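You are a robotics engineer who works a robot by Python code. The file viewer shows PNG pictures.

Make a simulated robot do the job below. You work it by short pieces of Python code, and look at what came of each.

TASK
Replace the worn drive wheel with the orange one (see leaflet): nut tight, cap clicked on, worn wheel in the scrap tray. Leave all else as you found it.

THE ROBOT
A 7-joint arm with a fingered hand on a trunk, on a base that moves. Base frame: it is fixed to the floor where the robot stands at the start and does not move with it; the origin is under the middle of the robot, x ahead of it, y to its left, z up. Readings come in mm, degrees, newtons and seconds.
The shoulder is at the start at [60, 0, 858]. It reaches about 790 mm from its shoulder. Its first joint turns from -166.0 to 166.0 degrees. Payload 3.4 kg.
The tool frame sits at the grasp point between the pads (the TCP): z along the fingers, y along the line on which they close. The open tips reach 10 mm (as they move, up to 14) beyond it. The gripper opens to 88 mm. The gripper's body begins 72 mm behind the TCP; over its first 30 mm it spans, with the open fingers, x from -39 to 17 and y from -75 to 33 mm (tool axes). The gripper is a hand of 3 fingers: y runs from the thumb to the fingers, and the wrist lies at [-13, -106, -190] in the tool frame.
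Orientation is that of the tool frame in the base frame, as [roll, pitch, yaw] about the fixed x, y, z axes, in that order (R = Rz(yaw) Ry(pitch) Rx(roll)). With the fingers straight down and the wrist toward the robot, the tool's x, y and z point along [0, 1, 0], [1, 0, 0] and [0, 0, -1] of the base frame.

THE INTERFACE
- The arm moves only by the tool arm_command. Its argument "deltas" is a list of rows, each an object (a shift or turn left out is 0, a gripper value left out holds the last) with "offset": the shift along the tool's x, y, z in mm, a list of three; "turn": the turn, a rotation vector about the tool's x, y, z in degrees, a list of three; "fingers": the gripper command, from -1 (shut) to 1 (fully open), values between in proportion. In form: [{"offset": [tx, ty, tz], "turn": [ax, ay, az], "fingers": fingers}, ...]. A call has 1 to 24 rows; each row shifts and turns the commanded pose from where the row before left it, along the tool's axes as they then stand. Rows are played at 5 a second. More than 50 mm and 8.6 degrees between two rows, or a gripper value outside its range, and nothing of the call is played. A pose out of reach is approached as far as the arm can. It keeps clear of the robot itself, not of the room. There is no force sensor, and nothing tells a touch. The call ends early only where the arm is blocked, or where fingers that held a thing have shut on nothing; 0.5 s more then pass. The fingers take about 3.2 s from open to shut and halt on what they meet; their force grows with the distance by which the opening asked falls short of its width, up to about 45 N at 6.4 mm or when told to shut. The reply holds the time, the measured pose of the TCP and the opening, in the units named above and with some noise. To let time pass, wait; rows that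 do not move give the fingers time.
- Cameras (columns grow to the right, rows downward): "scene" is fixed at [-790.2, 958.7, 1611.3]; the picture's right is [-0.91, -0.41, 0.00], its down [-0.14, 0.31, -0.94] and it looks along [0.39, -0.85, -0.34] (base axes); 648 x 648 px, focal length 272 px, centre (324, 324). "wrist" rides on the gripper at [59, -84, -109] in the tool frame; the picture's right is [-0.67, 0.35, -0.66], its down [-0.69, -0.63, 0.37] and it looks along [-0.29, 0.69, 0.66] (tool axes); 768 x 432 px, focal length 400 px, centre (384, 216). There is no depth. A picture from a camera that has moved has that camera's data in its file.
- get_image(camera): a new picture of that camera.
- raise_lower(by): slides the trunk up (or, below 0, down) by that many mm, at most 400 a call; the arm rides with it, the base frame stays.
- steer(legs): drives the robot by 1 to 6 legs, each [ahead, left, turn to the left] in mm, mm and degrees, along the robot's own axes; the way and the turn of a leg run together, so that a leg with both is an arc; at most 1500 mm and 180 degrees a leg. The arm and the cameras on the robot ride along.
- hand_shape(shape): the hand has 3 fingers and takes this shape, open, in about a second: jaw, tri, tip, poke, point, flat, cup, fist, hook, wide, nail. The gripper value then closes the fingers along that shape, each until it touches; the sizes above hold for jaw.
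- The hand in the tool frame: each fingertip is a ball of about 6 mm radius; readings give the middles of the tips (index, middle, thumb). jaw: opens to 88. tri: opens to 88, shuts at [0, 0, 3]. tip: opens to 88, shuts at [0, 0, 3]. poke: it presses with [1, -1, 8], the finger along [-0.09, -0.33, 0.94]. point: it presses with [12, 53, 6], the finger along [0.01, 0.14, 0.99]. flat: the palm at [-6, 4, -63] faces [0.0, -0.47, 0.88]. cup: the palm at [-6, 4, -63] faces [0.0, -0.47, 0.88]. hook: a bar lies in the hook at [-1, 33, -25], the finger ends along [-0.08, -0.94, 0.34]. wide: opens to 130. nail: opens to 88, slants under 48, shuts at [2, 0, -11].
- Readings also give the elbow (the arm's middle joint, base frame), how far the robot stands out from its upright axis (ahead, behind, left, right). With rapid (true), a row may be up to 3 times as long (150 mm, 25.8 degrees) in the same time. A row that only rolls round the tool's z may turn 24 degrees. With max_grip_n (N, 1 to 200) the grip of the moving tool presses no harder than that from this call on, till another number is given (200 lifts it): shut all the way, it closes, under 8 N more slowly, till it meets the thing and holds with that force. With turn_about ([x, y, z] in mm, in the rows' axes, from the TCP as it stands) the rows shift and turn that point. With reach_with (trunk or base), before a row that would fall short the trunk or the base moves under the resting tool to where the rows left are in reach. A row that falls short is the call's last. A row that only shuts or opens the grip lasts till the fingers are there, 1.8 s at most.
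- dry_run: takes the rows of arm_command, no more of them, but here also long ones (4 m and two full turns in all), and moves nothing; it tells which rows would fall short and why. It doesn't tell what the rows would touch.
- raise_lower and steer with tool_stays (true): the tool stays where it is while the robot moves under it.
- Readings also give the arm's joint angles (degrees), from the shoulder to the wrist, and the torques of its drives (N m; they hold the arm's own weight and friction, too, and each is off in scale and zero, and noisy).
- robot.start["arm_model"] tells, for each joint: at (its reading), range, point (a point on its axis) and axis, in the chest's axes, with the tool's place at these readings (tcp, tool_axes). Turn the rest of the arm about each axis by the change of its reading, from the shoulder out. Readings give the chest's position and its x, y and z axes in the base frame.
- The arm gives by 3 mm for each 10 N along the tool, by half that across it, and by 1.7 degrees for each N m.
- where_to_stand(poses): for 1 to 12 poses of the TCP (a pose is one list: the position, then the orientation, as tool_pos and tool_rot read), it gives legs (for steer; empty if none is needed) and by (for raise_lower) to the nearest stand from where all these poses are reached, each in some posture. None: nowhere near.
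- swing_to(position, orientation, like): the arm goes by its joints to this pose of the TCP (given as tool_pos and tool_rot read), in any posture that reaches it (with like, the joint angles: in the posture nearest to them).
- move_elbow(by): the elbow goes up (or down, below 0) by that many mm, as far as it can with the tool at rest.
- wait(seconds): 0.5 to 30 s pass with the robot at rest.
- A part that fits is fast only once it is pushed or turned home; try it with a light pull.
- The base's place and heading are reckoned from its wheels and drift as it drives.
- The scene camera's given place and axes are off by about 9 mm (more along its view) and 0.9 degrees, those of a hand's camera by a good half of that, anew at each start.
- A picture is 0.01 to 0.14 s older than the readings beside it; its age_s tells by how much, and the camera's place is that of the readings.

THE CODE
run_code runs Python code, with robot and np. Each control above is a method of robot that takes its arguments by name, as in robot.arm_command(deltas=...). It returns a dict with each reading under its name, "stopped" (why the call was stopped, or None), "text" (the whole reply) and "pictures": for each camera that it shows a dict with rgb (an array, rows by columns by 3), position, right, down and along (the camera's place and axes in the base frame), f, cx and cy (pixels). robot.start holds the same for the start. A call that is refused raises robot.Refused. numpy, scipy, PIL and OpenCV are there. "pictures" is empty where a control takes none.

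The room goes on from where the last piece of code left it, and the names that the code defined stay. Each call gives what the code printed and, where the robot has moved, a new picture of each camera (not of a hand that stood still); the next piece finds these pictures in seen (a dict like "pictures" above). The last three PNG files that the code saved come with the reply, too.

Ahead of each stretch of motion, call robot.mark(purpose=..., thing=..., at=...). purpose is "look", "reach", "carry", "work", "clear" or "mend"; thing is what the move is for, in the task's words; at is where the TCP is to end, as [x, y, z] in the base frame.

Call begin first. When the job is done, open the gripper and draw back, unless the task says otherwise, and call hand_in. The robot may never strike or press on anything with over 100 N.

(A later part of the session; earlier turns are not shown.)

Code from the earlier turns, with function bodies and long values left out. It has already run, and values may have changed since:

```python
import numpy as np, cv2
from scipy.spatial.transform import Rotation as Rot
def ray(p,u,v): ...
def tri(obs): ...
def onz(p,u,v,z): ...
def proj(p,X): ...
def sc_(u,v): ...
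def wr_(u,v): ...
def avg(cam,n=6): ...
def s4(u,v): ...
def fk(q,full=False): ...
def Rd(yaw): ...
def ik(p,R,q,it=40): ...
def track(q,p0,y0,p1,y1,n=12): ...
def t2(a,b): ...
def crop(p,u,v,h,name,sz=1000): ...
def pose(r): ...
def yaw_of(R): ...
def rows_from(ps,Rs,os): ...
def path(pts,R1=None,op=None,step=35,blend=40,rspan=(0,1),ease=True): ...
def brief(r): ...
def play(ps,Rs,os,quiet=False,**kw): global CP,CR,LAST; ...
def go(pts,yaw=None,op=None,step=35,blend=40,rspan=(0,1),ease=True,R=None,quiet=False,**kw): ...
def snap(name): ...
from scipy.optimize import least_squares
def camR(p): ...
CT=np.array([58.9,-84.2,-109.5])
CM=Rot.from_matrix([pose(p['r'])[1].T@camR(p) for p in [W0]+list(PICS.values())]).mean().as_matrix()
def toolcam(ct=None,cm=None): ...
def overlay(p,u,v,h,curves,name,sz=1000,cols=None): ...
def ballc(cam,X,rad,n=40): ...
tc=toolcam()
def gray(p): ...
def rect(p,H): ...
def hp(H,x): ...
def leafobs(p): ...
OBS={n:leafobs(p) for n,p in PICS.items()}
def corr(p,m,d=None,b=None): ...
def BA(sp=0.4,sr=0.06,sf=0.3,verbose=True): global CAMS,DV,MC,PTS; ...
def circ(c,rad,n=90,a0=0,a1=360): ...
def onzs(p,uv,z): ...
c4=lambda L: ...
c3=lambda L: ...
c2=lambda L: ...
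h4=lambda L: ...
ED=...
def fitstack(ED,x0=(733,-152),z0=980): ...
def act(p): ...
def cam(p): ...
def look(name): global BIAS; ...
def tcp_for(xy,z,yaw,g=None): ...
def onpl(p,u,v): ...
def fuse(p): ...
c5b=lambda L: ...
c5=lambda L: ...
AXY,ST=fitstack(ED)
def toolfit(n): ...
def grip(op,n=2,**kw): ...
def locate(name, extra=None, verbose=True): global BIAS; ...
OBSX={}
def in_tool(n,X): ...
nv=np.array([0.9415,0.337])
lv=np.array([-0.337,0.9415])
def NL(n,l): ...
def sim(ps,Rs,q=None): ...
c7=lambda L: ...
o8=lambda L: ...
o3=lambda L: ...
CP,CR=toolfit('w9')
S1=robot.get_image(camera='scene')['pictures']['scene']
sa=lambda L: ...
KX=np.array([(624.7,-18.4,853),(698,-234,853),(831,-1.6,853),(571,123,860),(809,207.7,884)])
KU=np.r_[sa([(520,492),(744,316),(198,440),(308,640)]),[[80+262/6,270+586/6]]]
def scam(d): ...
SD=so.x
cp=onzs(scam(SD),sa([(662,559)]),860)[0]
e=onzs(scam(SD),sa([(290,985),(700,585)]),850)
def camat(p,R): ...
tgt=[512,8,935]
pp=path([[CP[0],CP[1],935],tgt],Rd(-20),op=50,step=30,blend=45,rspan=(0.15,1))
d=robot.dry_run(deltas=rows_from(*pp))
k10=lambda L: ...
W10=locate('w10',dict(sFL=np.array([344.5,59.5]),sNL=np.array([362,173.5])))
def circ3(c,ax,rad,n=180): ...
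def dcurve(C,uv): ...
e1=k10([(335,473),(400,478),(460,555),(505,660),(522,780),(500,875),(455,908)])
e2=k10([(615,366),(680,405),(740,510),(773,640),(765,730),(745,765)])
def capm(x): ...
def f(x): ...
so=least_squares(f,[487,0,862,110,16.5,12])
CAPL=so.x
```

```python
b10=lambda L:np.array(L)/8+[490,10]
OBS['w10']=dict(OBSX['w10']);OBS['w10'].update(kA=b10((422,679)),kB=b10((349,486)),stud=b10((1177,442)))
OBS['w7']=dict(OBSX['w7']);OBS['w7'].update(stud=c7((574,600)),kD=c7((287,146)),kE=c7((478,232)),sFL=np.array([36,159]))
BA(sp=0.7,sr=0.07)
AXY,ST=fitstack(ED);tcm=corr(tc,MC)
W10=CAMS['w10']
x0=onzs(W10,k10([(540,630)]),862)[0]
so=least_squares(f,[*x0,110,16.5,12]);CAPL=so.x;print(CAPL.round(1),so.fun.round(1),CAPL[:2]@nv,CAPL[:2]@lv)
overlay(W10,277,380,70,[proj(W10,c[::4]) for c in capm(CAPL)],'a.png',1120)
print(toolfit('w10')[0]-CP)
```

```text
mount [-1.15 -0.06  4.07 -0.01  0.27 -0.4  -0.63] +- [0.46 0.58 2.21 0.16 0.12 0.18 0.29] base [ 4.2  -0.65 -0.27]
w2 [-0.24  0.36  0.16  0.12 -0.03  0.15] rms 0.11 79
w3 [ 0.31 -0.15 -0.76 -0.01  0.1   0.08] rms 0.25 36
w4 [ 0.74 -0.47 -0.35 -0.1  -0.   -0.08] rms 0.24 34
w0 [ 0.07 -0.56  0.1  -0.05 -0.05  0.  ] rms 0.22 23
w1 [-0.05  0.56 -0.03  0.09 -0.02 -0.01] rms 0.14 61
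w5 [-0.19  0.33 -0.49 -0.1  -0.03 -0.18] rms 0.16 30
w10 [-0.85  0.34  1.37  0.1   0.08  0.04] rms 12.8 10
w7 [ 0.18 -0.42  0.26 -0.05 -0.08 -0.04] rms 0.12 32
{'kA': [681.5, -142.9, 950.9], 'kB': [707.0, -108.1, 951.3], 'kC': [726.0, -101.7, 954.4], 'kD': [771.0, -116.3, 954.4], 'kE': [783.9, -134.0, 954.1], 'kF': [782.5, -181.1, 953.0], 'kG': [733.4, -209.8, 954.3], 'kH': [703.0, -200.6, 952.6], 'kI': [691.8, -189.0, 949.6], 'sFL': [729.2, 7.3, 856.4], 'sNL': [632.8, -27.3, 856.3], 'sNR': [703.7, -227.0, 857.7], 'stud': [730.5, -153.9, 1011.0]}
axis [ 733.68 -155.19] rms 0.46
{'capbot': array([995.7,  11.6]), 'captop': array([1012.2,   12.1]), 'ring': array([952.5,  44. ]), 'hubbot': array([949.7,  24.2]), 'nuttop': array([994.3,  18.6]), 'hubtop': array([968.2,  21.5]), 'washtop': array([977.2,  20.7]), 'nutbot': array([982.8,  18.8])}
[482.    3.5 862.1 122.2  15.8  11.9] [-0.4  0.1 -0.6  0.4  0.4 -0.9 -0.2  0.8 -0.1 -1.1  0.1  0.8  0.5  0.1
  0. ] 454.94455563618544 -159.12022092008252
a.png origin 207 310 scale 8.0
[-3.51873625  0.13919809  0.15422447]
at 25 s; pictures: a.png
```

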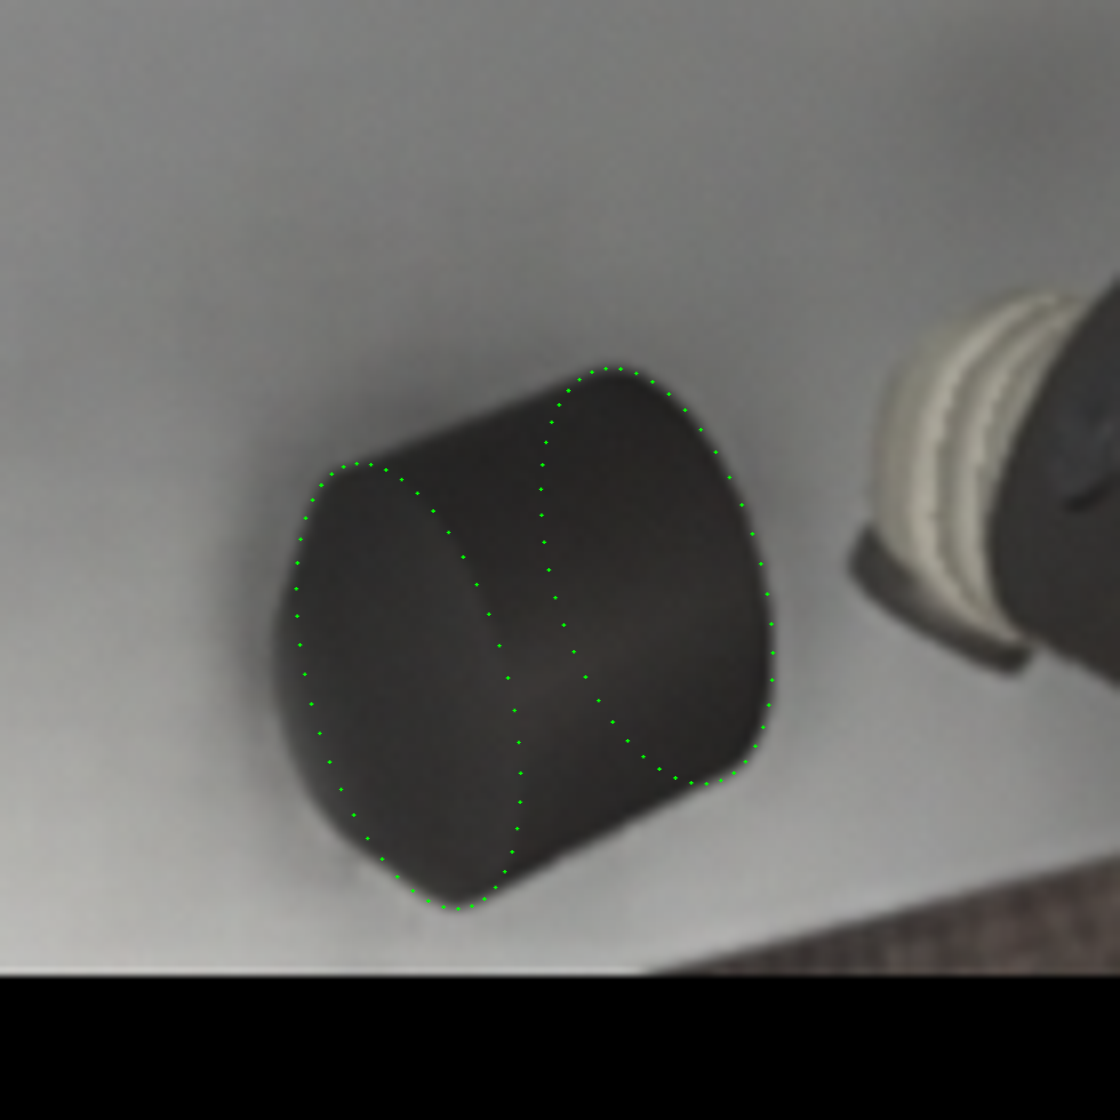

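```python
for i,q in OBS['w10'].items():
    if i in PTS:print(i,q.round(1),(proj(CAMS['w10'],PTS[i])-q).round(1))
for k in 'ABCDI':print(k,((proj(CAMS['w10'],PTS['k'+k])-[490,10])*8).round())
del OBS['w10']['kA'],OBS['w10']['kB']
OBS['w10'].update(kB=b10((422,679)),kC=b10((349,486)))
BA(sp=0.7,sr=0.07)
for i,q in OBS['w10'].items():
    if i in PTS:print(i,q.round(1),(proj(CAMS['w10'],PTS[i])-q).round(1))
AXY,ST=fitstack(ED);tcm=corr(tc,MC)
W10=CAMS['w10']
so=least_squares(f,CAPL);CAPL=so.x;print(CAPL.round(1),CAPL[:2]@nv,CAPL[:2]@lv)
print(toolfit('w10')[0]-CP)
```

```text
L27 [595.1  18.5] [ 0.1 -0.6]
L28 [589.7  42.8] [ 0.  -0.4]
L59 [561.5  39.8] [-0.  -0.1]
L61 [538.6  43.5] [-0.3  1.2]
L63 [553.5  52.3] [-0.3  1.8]
sFL [344.5  59.5] [-0.2 -1. ]
sNL [362.  173.5] [-0.2 -1.8]
kA [542.8  94.9] [20.1 48.1]
kB [533.6  70.8] [ 1.  23.6]
stud [637.1  65.2] [-0.1 -0.5]
A [ 582. 1063.]
B [357. 675.]
C [328. 489.]
D [359. 310.]
I [ 781. 1228.]
mount [-0.09  0.43  0.69  0.22 -0.13 -0.25 -0.06] +- [0.43 0.57 2.06 0.15 0.11 0.16 0.22] base [ 3.11 -2.81 -0.25]
w2 [-0.09  0.08 -0.09  0.05 -0.04  0.07] rms 0.1 79
w3 [ 0.15  0.19 -0.42  0.    0.04  0.02] rms 0.18 36
w4 [ 0.37 -0.75 -0.16 -0.05  0.02  0.02] rms 0.18 34
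w0 [-0.05 -0.22  0.26 -0.03 -0.05  0.03] rms 0.18 23
w1 [ 0.06  0.21  0.2   0.08 -0.03 -0.03] rms 0.11 61
w5 [-0.49  0.23 -0.32 -0.05  0.01 -0.07] rms 0.15 30
w10 [ 0.07  0.23  0.03  0.06  0.05 -0.01] rms 0.64 10
w7 [-0.04 -0.05  0.5  -0.06 -0.04 -0.02] rms 0.09 32
{'kA': [678.1, -141.9, 956.5], 'kB': [703.2, -107.6, 956.5], 'kC': [723.6, -100.5, 956.1], 'kD': [768.1, -115.0, 956.9], 'kE': [781.1, -132.6, 956.3], 'kF': [779.9, -179.5, 955.0], 'kG': [730.8, -208.3, 956.6], 'kH': [700.3, -199.2, 955.4], 'kI': [689.0, -187.6, 952.5], 'sFL': [726.3, 9.5, 858.3], 'sNL': [630.2, -24.9, 858.0], 'sNR': [701.4, -224.8, 858.6], 'stud': [730.3, -153.5, 1010.0]}
L27 [595.1  18.5] [ 0.1 -0.7]
L28 [589.7  42.8] [ 0.  -0.3]
L59 [561.5  39.8] [ 0.1 -0. ]
L61 [538.6  43.5] [-0.2  1.3]
L63 [553.5  52.3] [-0.2  2. ]
sFL [344.5  59.5] [-0.1 -0.3]
sNL [362.  173.5] [ 0.  -0.4]
stud [637.1  65.2] [0.1 0.4]
kB [542.8  94.9] [-0.  -0.9]
kC [533.6  70.8] [0.4 0.7]
axis [ 730.73 -154.11] rms 0.45
{'capbot': array([998.7,  11.6]), 'captop': array([1015.1,   12. ]), 'ring': array([955.7,  43.8]), 'hubbot': array([952.4,  24. ]), 'nuttop': array([997.3,  18.4]), 'hubtop': array([971.2,  21.4]), 'washtop': array([980.1,  20.6]), 'nutbot': array([985.5,  18.5])}
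[481.9   4.9 862.1 122.4  15.8  11.9] 455.3303664203074 -157.82665260555734
[-2.60283534 -0.09660742 -1.09261886]
at 25 s; pictures: none, as the robot has not moved
```

```python
Ry=lambda a:Rot.from_euler('y',a,degrees=True).as_matrix()
def chain(segs):
    global CP,CR
    sv=(CP.copy(),CR.copy());ps=[];Rs=[];os=[]
    for a,k in segs:
        p,R,o=path(*a,**k);ps+=p;Rs+=R;os+=o;CP,CR=p[-1],R[-1]
    CP,CR=sv;return ps,Rs,os
def dry(poses):
    return robot.dry_run(deltas=rows_from([np.array(p,float) for p,R in poses],[R for p,R in poses],[None]*len(poses)))['text']
CAPXY=NL(585,-60)
for th in (40,50):
    Rp=Rd(32.4)@Ry(-th);pg=CAPL[:3]-Rp@[0,0,3]
    for yw in (20,32,50):
        Rq=Rd(yw)@Ry(90-th);pq=np.r_[CAPXY,860]
        way=[(pg+[0,0,35],Rp),(pg,Rp),(pg+[0,0,50],Rp),(pq+[0,0,40],Rq),(pq,Rq)]
        print(th,yw,dry(way))
        q=None;p0,R0_=CP,CR;sv=(CP,CR)
        for p,R in way:
            ps,Rs,_=path([p],R,step=15);o=sim(ps,Rs,q);q=o[-1][0];print('    ',q,all(k for _,k in o));CP,CR=p,R
        CP,CR=sv
```

```text
40 20 every row is in reach
fingertips at the last pose, as now bent (base frame): [[596.0, 157.0, 862.0], [599.0, 148.0, 851.0], [538.0, 132.0, 858.0]]
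     [-21.  21.  50. 135. -75.  74.  95.] True
     [-24.  30.  46. 135. -81.  75. 102.] True
     [-19.  17.  52. 135. -72.  73.  92.] True
     [  43.   61.   71.  134. -162.   31.  166.] True
     [  45.   80.   70.  132. -163.   36.  148.] True
40 32 every row is in reach
fingertips at the last pose, as now bent (base frame): [[592.0, 162.0, 862.0], [597.0, 154.0, 851.0], [541.0, 126.0, 858.0]]
     [-21.  21.  50. 135. -75.  74.  95.] True
     [-24.  30.  46. 135. -81.  75. 102.] True
     [-19.  17.  52. 135. -72.  73.  92.] True
     [  46.   65.   72.  128. -158.   14.  149.] True
     [  46.   77.   68.  126. -159.   18.  140.] True
40 50 every row is in reach
fingertips at the last pose, as now bent (base frame): [[585.0, 168.0, 862.0], [592.0, 162.0, 851.0], [547.0, 118.0, 858.0]]
     [-21.  21.  50. 135. -75.  74.  95.] True
     [-24.  30.  46. 135. -81.  75. 102.] True
     [-19.  17.  52. 135. -72.  73.  92.] True
     [ 46.  74.  74. 115. -39.  14.  16.] True
     [ 44.  79.  69. 114. -42.  11.  13.] True
50 20 every row is in reach
fingertips at the last pose, as now bent (base frame): [[596.0, 157.0, 861.0], [600.0, 147.0, 852.0], [538.0, 132.0, 858.0]]
     [-27.  30.  47. 130. -77.  86.  93.] True
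     [-30.  38.  43. 129. -81.  87.  99.] True
     [-25.  27.  49. 130. -75.  86.  91.] True
     [  34.   44.   68.  132. -150.   27.  166.] True
     [  31.   54.   63.  131. -157.   33.  165.] True
50 32 every row is in reach
fingertips at the last pose, as now bent (base frame): [[592.0, 162.0, 861.0], [598.0, 153.0, 852.0], [541.0, 126.0, 858.0]]
     [-27.  30.  47. 130. -77.  86.  93.] True
     [-30.  38.  43. 129. -81.  87.  99.] True
     [-25.  27.  49. 130. -75.  86.  91.] True
     [  39.   50.   69.  128. -149.   15.  150.] True
     [  38.   61.   66.  127. -153.   20.  144.] True
50 50 every row is in reach
fingertips at the last pose, as now bent (base frame): [[585.0, 168.0, 861.0], [593.0, 161.0, 852.0], [547.0, 118.0, 858.0]]
     [-27.  30.  47. 130. -77.  86.  93.] True
     [-30.  38.  43. 129. -81.  87.  99.] True
     [-25.  27.  49. 130. -75.  86.  91.] True
     [ 42.  63.  73. 117. -53.  12.  33.] True
     [ 38.  66.  66. 116. -56.   7.  32.] True
at 25 s; pictures: scene, wrist
```

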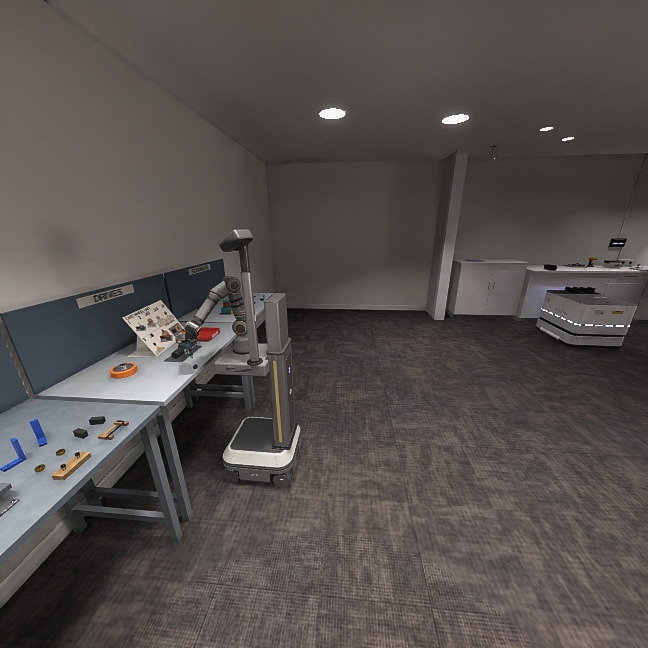

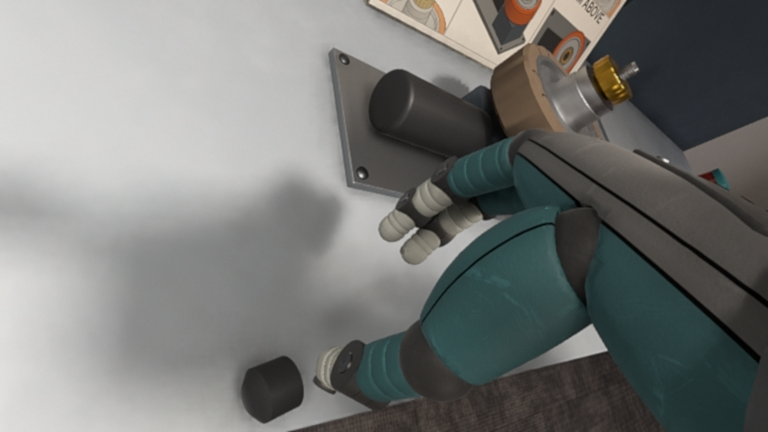

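```python
TH=52;Rp=Rd(32.4)@Ry(-TH);pg=CAPL[:3]-Rp@[0,0,3]
robot.mark(purpose='mend',thing='cap',at=pg.round().tolist())
r=robot.hand_shape(shape='tip');LAST=r;print(r['fingertips'],r['opening'])
BIAS=np.array([-2.5,0,-1])
r=go([pg+[0,0,30]-BIAS],R=Rp,op=46,step=20)
W11=locate('w11');uv=proj(W11,CAPL[:3]);overlay(W11,*(uv+[20,-20]),90,[proj(W11,c[::4]) for c in capm(CAPL)]+[ballc(tcm,np.array(x),6) for x in r['fingertips']],'a.png',1080)
```

```text
[[0.1, 48.4, 2.2], [-7.1, -3.4, -35.2], [0.5, -49.5, 0.9]] 83.4
t 28.5 pos [481.6, 7.2, 893.5] rot [179.6, 51.8, 122.0] err [-1.5  0.4 -1.5] [ 0.3 -0.1 -0.1] open 45.8 stopped None
   tips [[-0.5, 28.3, 3.1], [-7.8, -3.3, -39.3], [0.0, -29.5, 2.8]] q [-28.5, 32.6, 45.6, 128.9, -77.8, 88.0, 93.5] tau [0.37, -8.34, 2.04, -2.99, -0.24, 0.48, 0.12]
w11 0 marks; d [0. 0. 0. 0. 0. 0.] tool [481.7   6.8 894.1] bias [-1.4 -0.1 -0.9] rot err [ 0.32 -0.1  -0.08] axis in tool [-166.   124.4]
a.png origin 229 156 scale 6.0
at 28 s; pictures: scene, wrist, a.png
```

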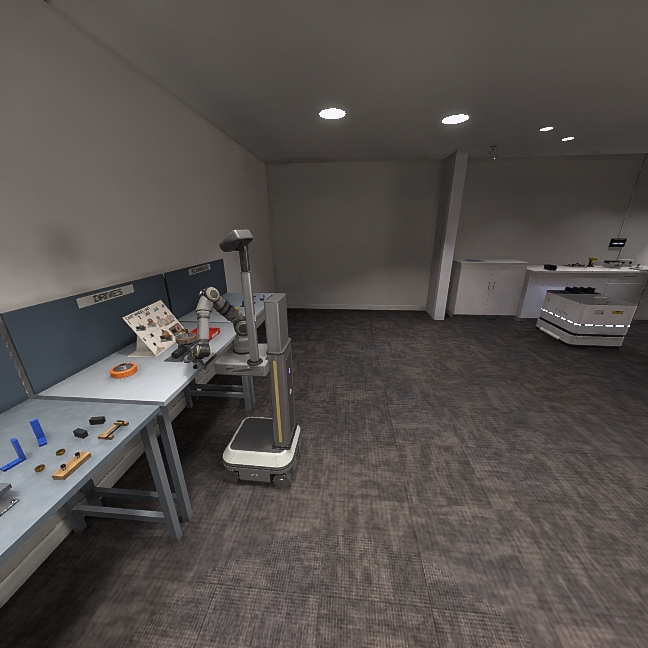

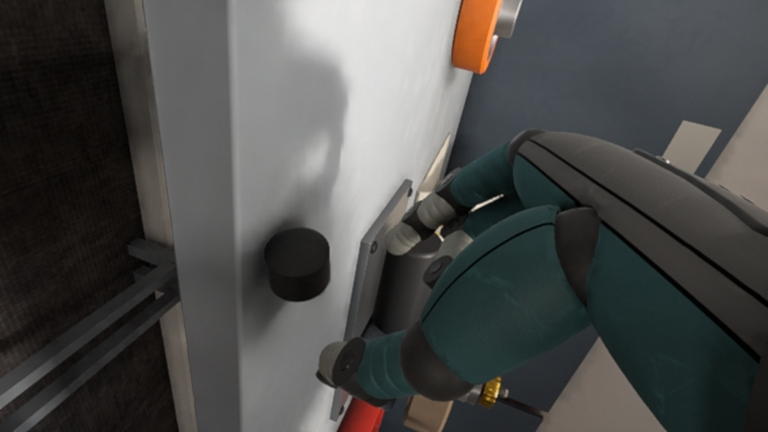

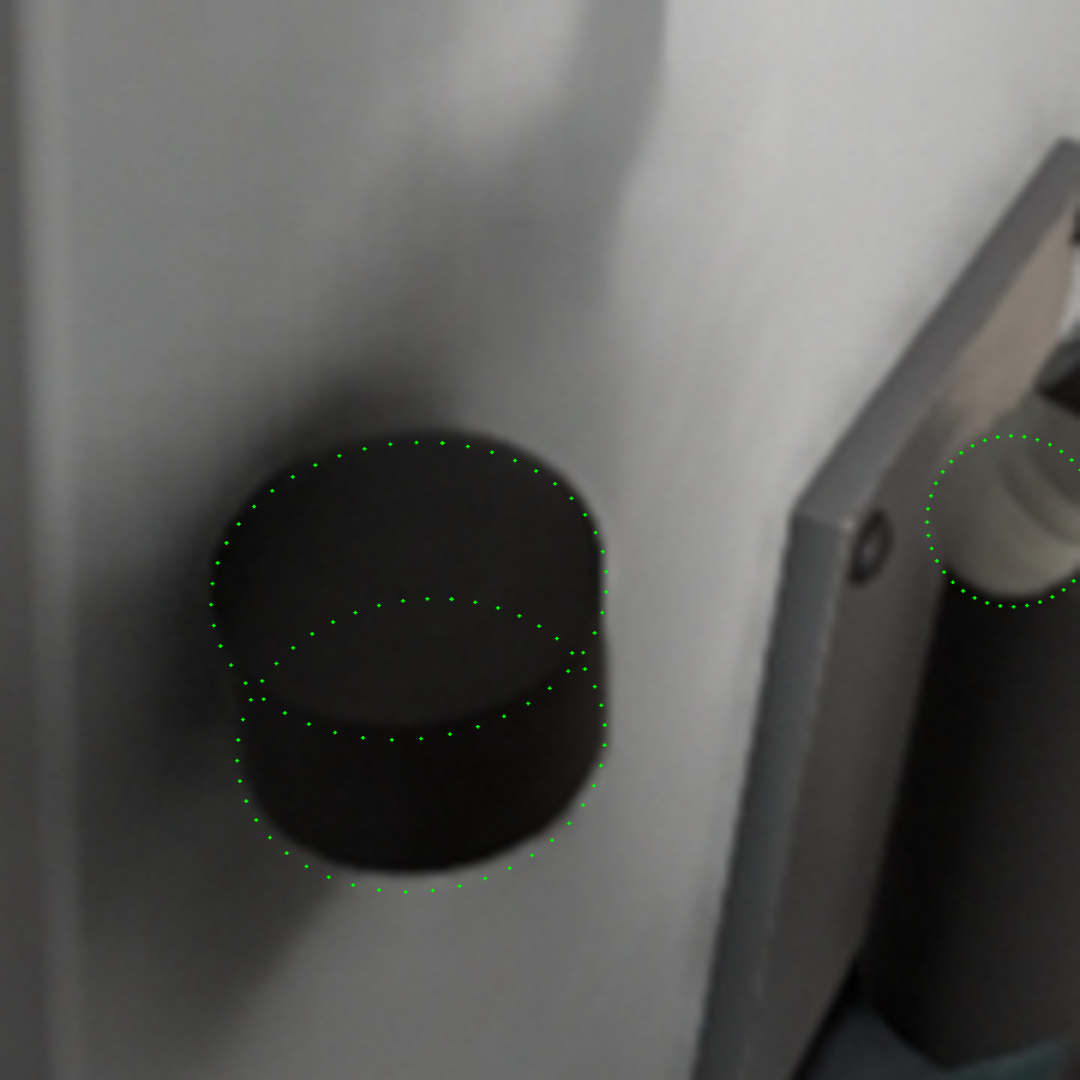

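```python
CAPL[:3]-=W11['down']*0.9
pg=CAPL[:3]-Rp@[0,0,3]
r=go([pg-BIAS],op=38,step=10)
W12=locate('w12');uv=proj(W12,CAPL[:3]);overlay(W12,*uv,75,[proj(W12,c[::4]) for c in capm(CAPL)]+[ballc(tcm,np.array(x),6) for x in r['fingertips']]+[proj(tcm,np.array([0,0,3.]))],'a.png',1200)
print(in_tool('w12',CAPL[:3]))
```

```text
t 30.2 pos [479.5, 7.8, 865.0] rot [179.6, 51.9, 122.0] err [-2.7  0.   0.4] [ 0.2 -0.2 -0.1] open 38.7 stopped None
   tips [[-0.9, 25.0, 2.6], [-7.8, -3.3, -39.3], [-0.4, -26.2, 2.0]] q [-31.6, 39.0, 42.0, 127.6, -81.1, 88.3, 98.1] tau [0.07, -8.29, 2.0, -2.39, -0.28, 0.53, 0.12]
w12 0 marks; d [0. 0. 0. 0. 0. 0.] tool [480.    7.8 865.3] bias [-2.2  0.   0.7] rot err [ 0.23 -0.18 -0.09] axis in tool [-166.7  125.4]
a.png origin 294 216 scale 8.0
[0.90245686 0.60016386 4.35817569]
at 30 s; pictures: scene, wrist, a.png
```

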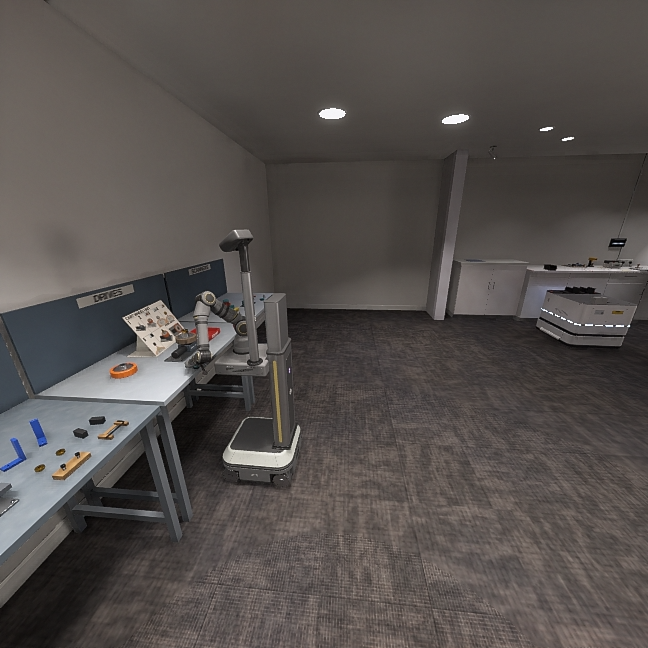

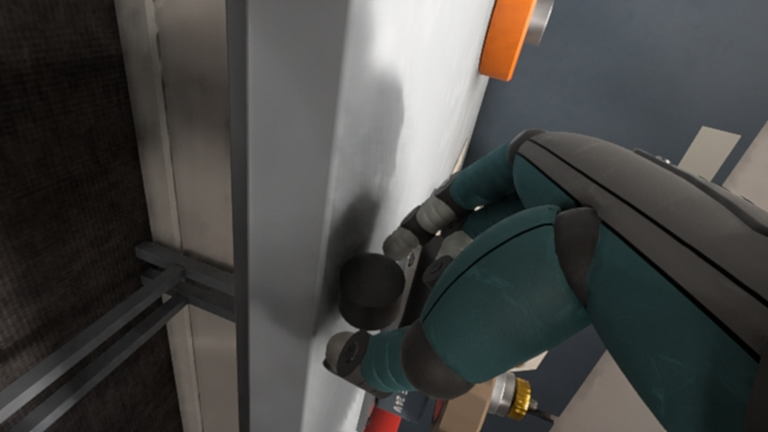

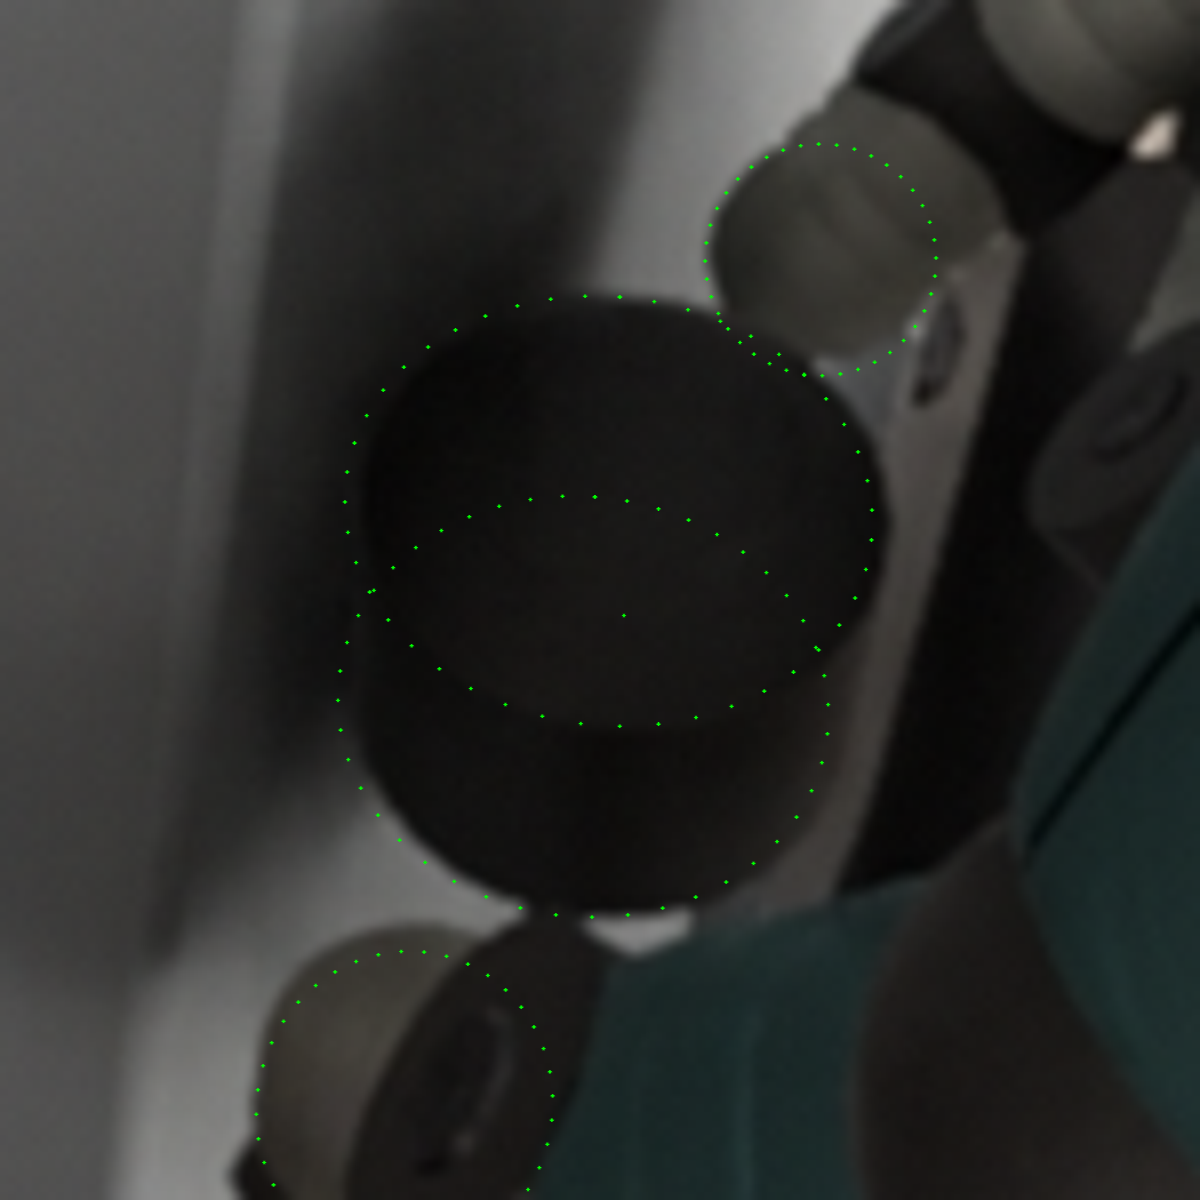

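```python
p1=CP+[0,0,-1.4]
r=play([p1]*5,[CR]*5,[38,0,0,0,0],max_grip_n=6)
W13=locate('w13');overlay(W13,369,291,75,[proj(W13,c[::4]) for c in capm(CAPL)]+[ballc(tcm,np.array(x),6) for x in r['fingertips']],'a.png',1200)
```

```text
t 32.7 pos [480.2, 8.5, 862.9] rot [179.6, 51.9, 122.0] err [-2.   0.7 -0.3] [ 0.2 -0.2 -0.1] open 19.9 stopped None
   tips [[0.9, 15.6, 3.4], [-6.2, -1.9, -47.1], [-0.6, -16.2, 2.4]] q [-31.8, 39.3, 41.8, 127.3, -81.1, 88.4, 98.3] tau [0.36, -8.91, 2.24, -2.52, -0.16, 0.4, 0.11]
w13 0 marks; d [0. 0. 0. 0. 0. 0.] tool [481.2   8.3 863.2] bias [-1.   0.5  0. ] rot err [ 0.26 -0.15 -0.04] axis in tool [-166.8  123.9]
a.png origin 294 216 scale 8.0
at 33 s; pictures: scene, wrist, a.png
```

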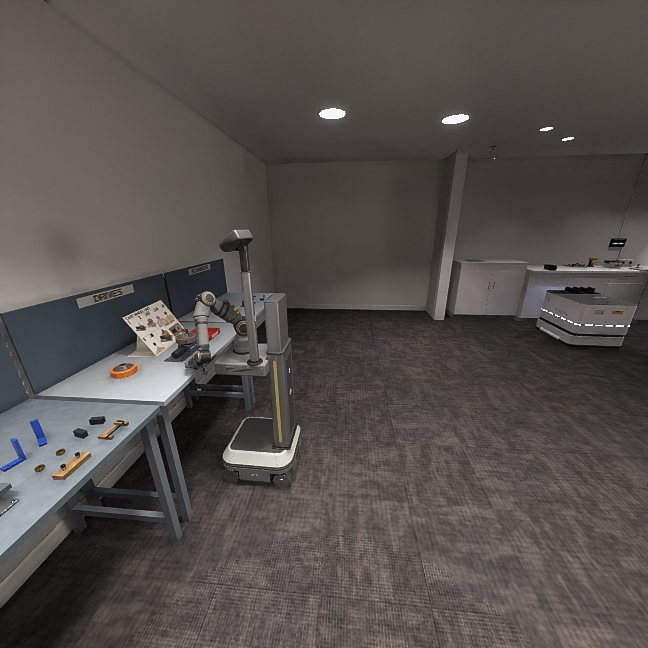

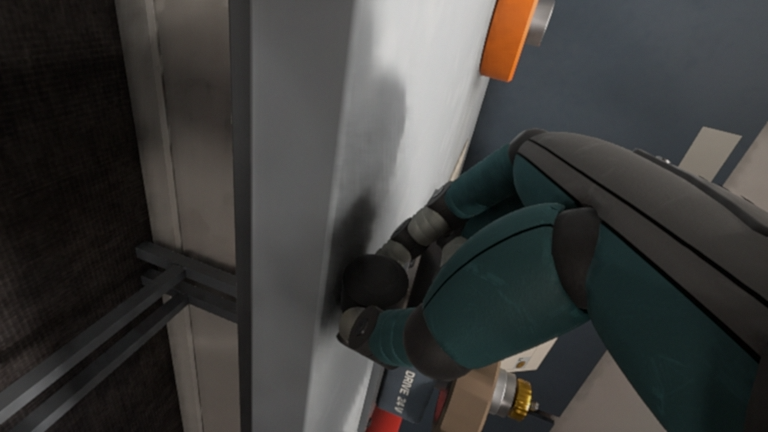

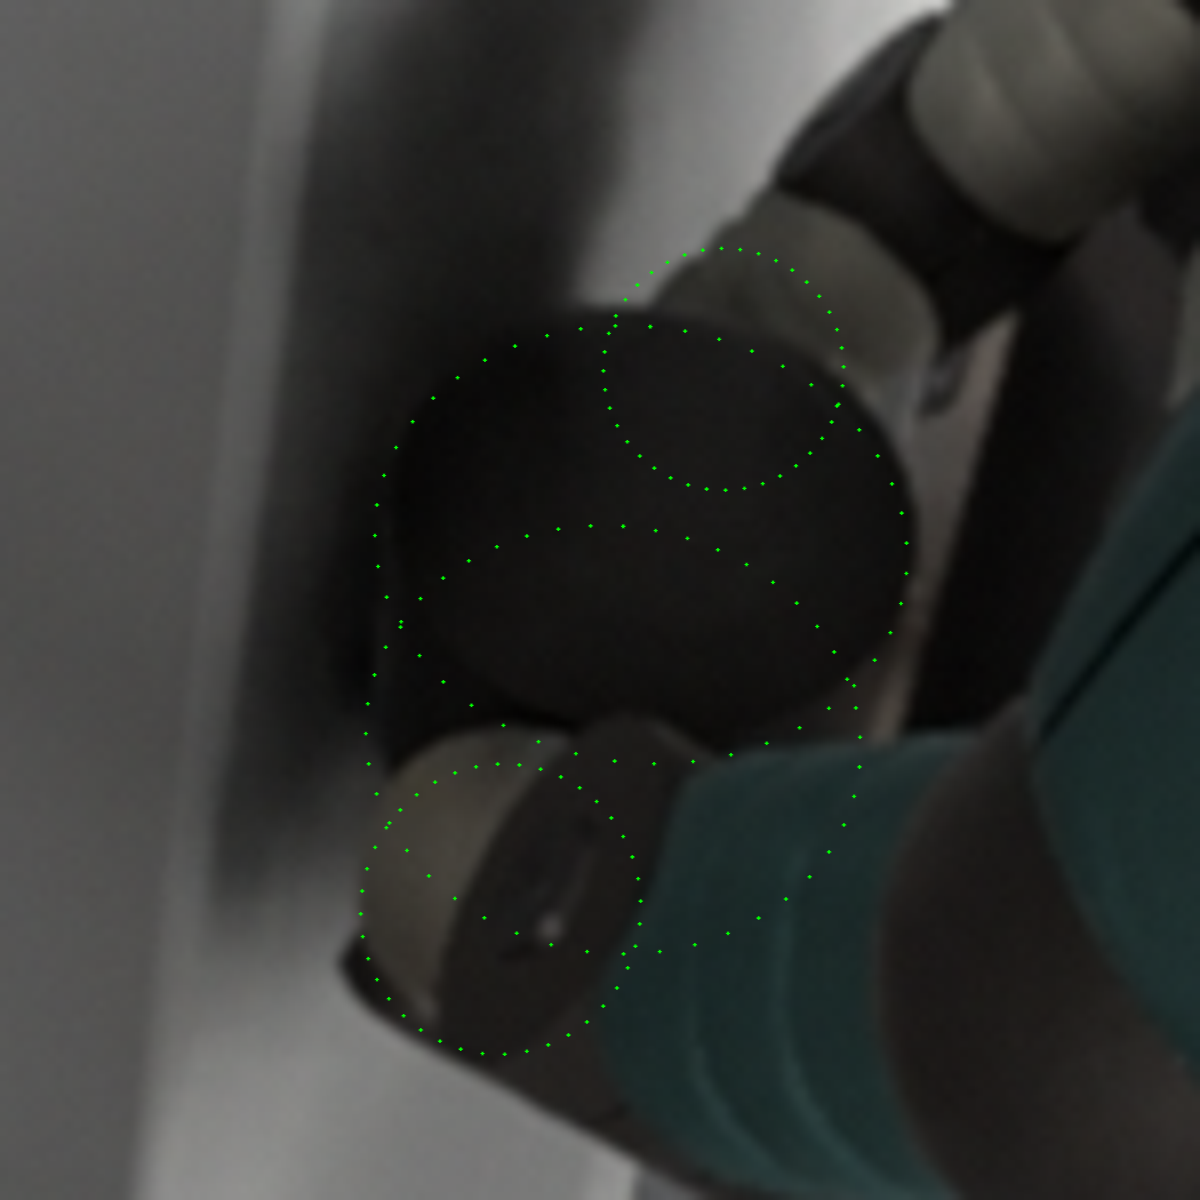

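```python
CAPXY=NL(625,-40);Rq=Rd(25)@Ry(90-TH);gc=np.array([0.3,0.5,2.7]);pq=np.r_[CAPXY,859]-Rq@gc
pp=path([CP+[8,3,45],pq+[0,0,50],pq+[0,0,14]],Rq,step=25,blend=30,rspan=(0.08,0.92))
d=robot.dry_run(deltas=rows_from(*pp));print(len(pp[0]),d['text'],sim(*pp[:2])[-1])
if 'every row' in d['text']:
    robot.mark(purpose='mend',thing='cap',at=pq.round().tolist())
    r=play(*pp)
    W14=locate('w14');axt=Rq.T@[0,0,1]
    overlay(W14,369,291,75,[proj(tcm,circ3(gc+axt*8*sg,axt,11.9,50)) for sg in(1,-1)],'a.png',1200)
```

```text
17 every row is in reach
fingertips at the last pose, as now bent (base frame): [[613.0, 181.0, 873.0], [613.0, 139.0, 908.0], [585.0, 166.0, 874.0]] (array([  26.,   52.,   61.,  119., -146.,   21.,  153.]), True)
t 36.7 pos [602.5, 172.0, 875.6] rot [-179.9, -37.9, 114.6] err [0.2 1.  0.7] [-0.1  0.  -0.3] open 19.4 stopped None
   tips [[-0.7, 15.0, 3.5], [-6.8, -2.4, -49.0], [0.2, -16.1, 3.5]] q [28.0, 56.0, 64.0, 119.1, -141.1, 23.8, 144.8] tau [0.26, -8.71, 4.65, -2.95, -0.32, 0.06, 0.11]
w14 0 marks; d [0. 0. 0. 0. 0. 0.] tool [601.5 172.4 875.3] bias [-0.7  1.3  0.3] rot err [-0.12  0.01 -0.24] axis in tool [-276.7  -19.4]
a.png origin 294 216 scale 8.0
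at 37 s; pictures: scene, wrist, a.png
```

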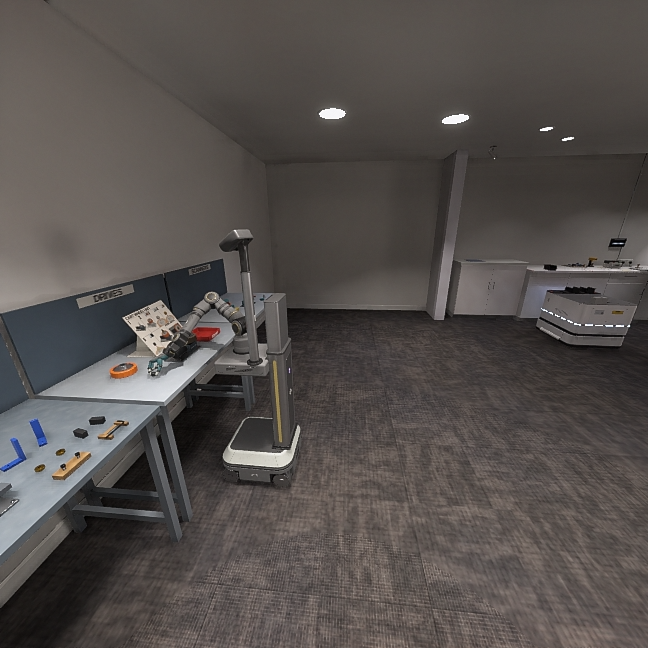

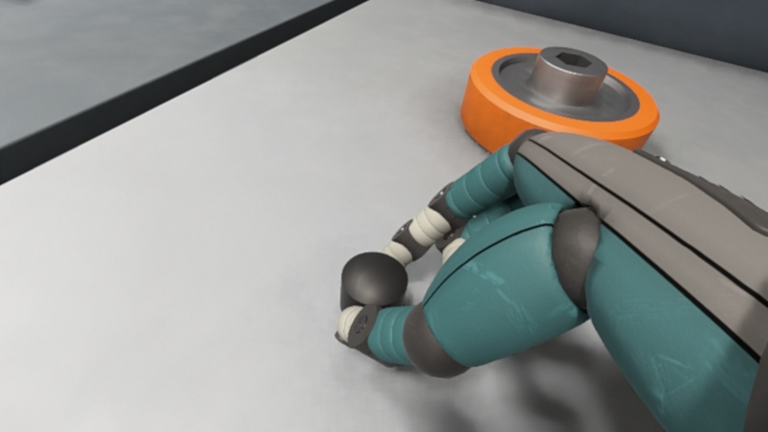

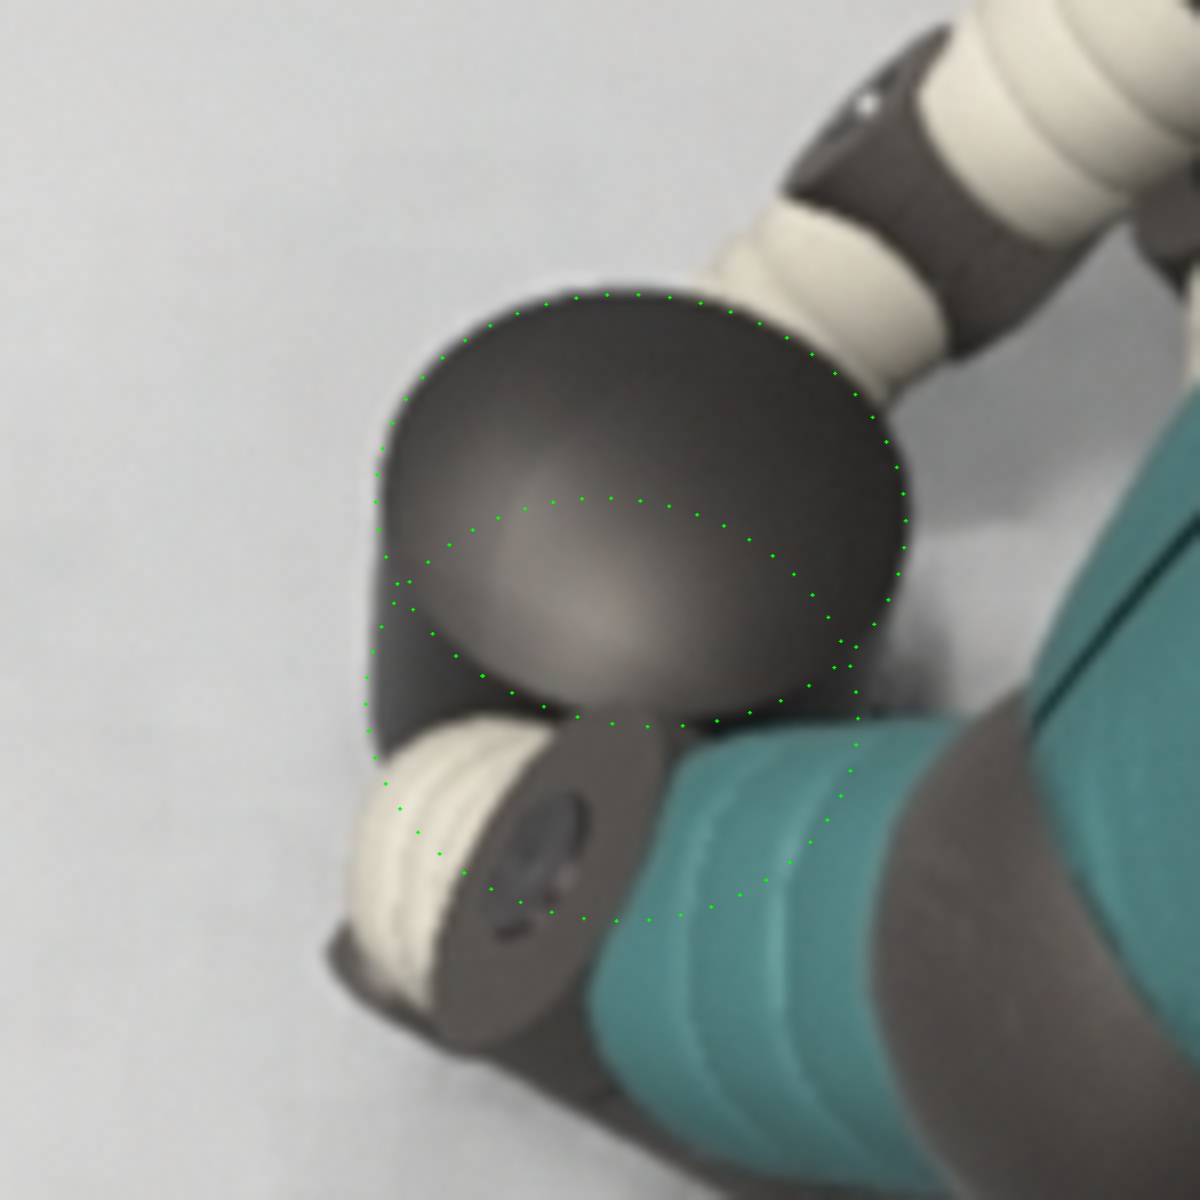

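```python
r=go([pq-[0,0,1.2]],step=5)
W15=locate('w15')
r=grip(44,1)
W16=locate('w16')
a,R=toolfit('w16');CAPW=a+R@gc;print(CAPW)
overlay(W16,369,291,75,[proj(tcm,circ3(gc+axt*8*sg,axt,11.9,50)) for sg in(1,-1)],'a.png',1200)
crop(W14,560,100,105,'b.png',1260)
```

```text
t 38.6 pos [600.7, 170.7, 860.3] rot [-179.9, -37.9, 114.7] err [-1.6 -0.3  0.6] [-0.1  0.  -0.2] open 21.4 stopped None
   tips [[-0.7, 15.0, 3.5], [-6.8, -2.4, -49.0], [1.0, -15.0, 2.2]] q [29.3, 61.6, 64.8, 119.0, -142.8, 26.6, 141.4] tau [0.2, -9.06, 4.55, -2.36, -0.11, 0.03, 0.02]
w15 0 marks; d [0. 0. 0. 0. 0. 0.] tool [600.8 170.6 859.8] bias [-1.4 -0.5  0.1] rot err [-0.13  0.   -0.17] axis in tool [-275.6  -18.5]
t 41.0 pos [600.8, 170.8, 860.6] rot [-179.9, -37.9, 114.7] err [-1.5 -0.2  0.9] [-0.1  0.  -0.2] open 39.0 stopped None
   tips [[0.5, 25.6, 4.0], [-7.2, -3.9, -40.5], [0.4, -27.6, 2.9]] q [29.3, 61.6, 64.8, 119.0, -142.7, 26.6, 141.4] tau [0.68, -8.93, 4.38, -1.71, -0.23, 0.1, 0.05]
w16 0 marks; d [0. 0. 0. 0. 0. 0.] tool [600.9 170.6 860.2] bias [-1.3 -0.4  0.4] rot err [-0.12 -0.01 -0.17] axis in tool [-275.6  -18.6]
[600.58068412 172.55717063 858.2062369 ]
a.png origin 294 216 scale 8.0
b.png origin 455 -5 scale 6.0
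at 41 s; pictures: scene, wrist, a.png, b.png
```

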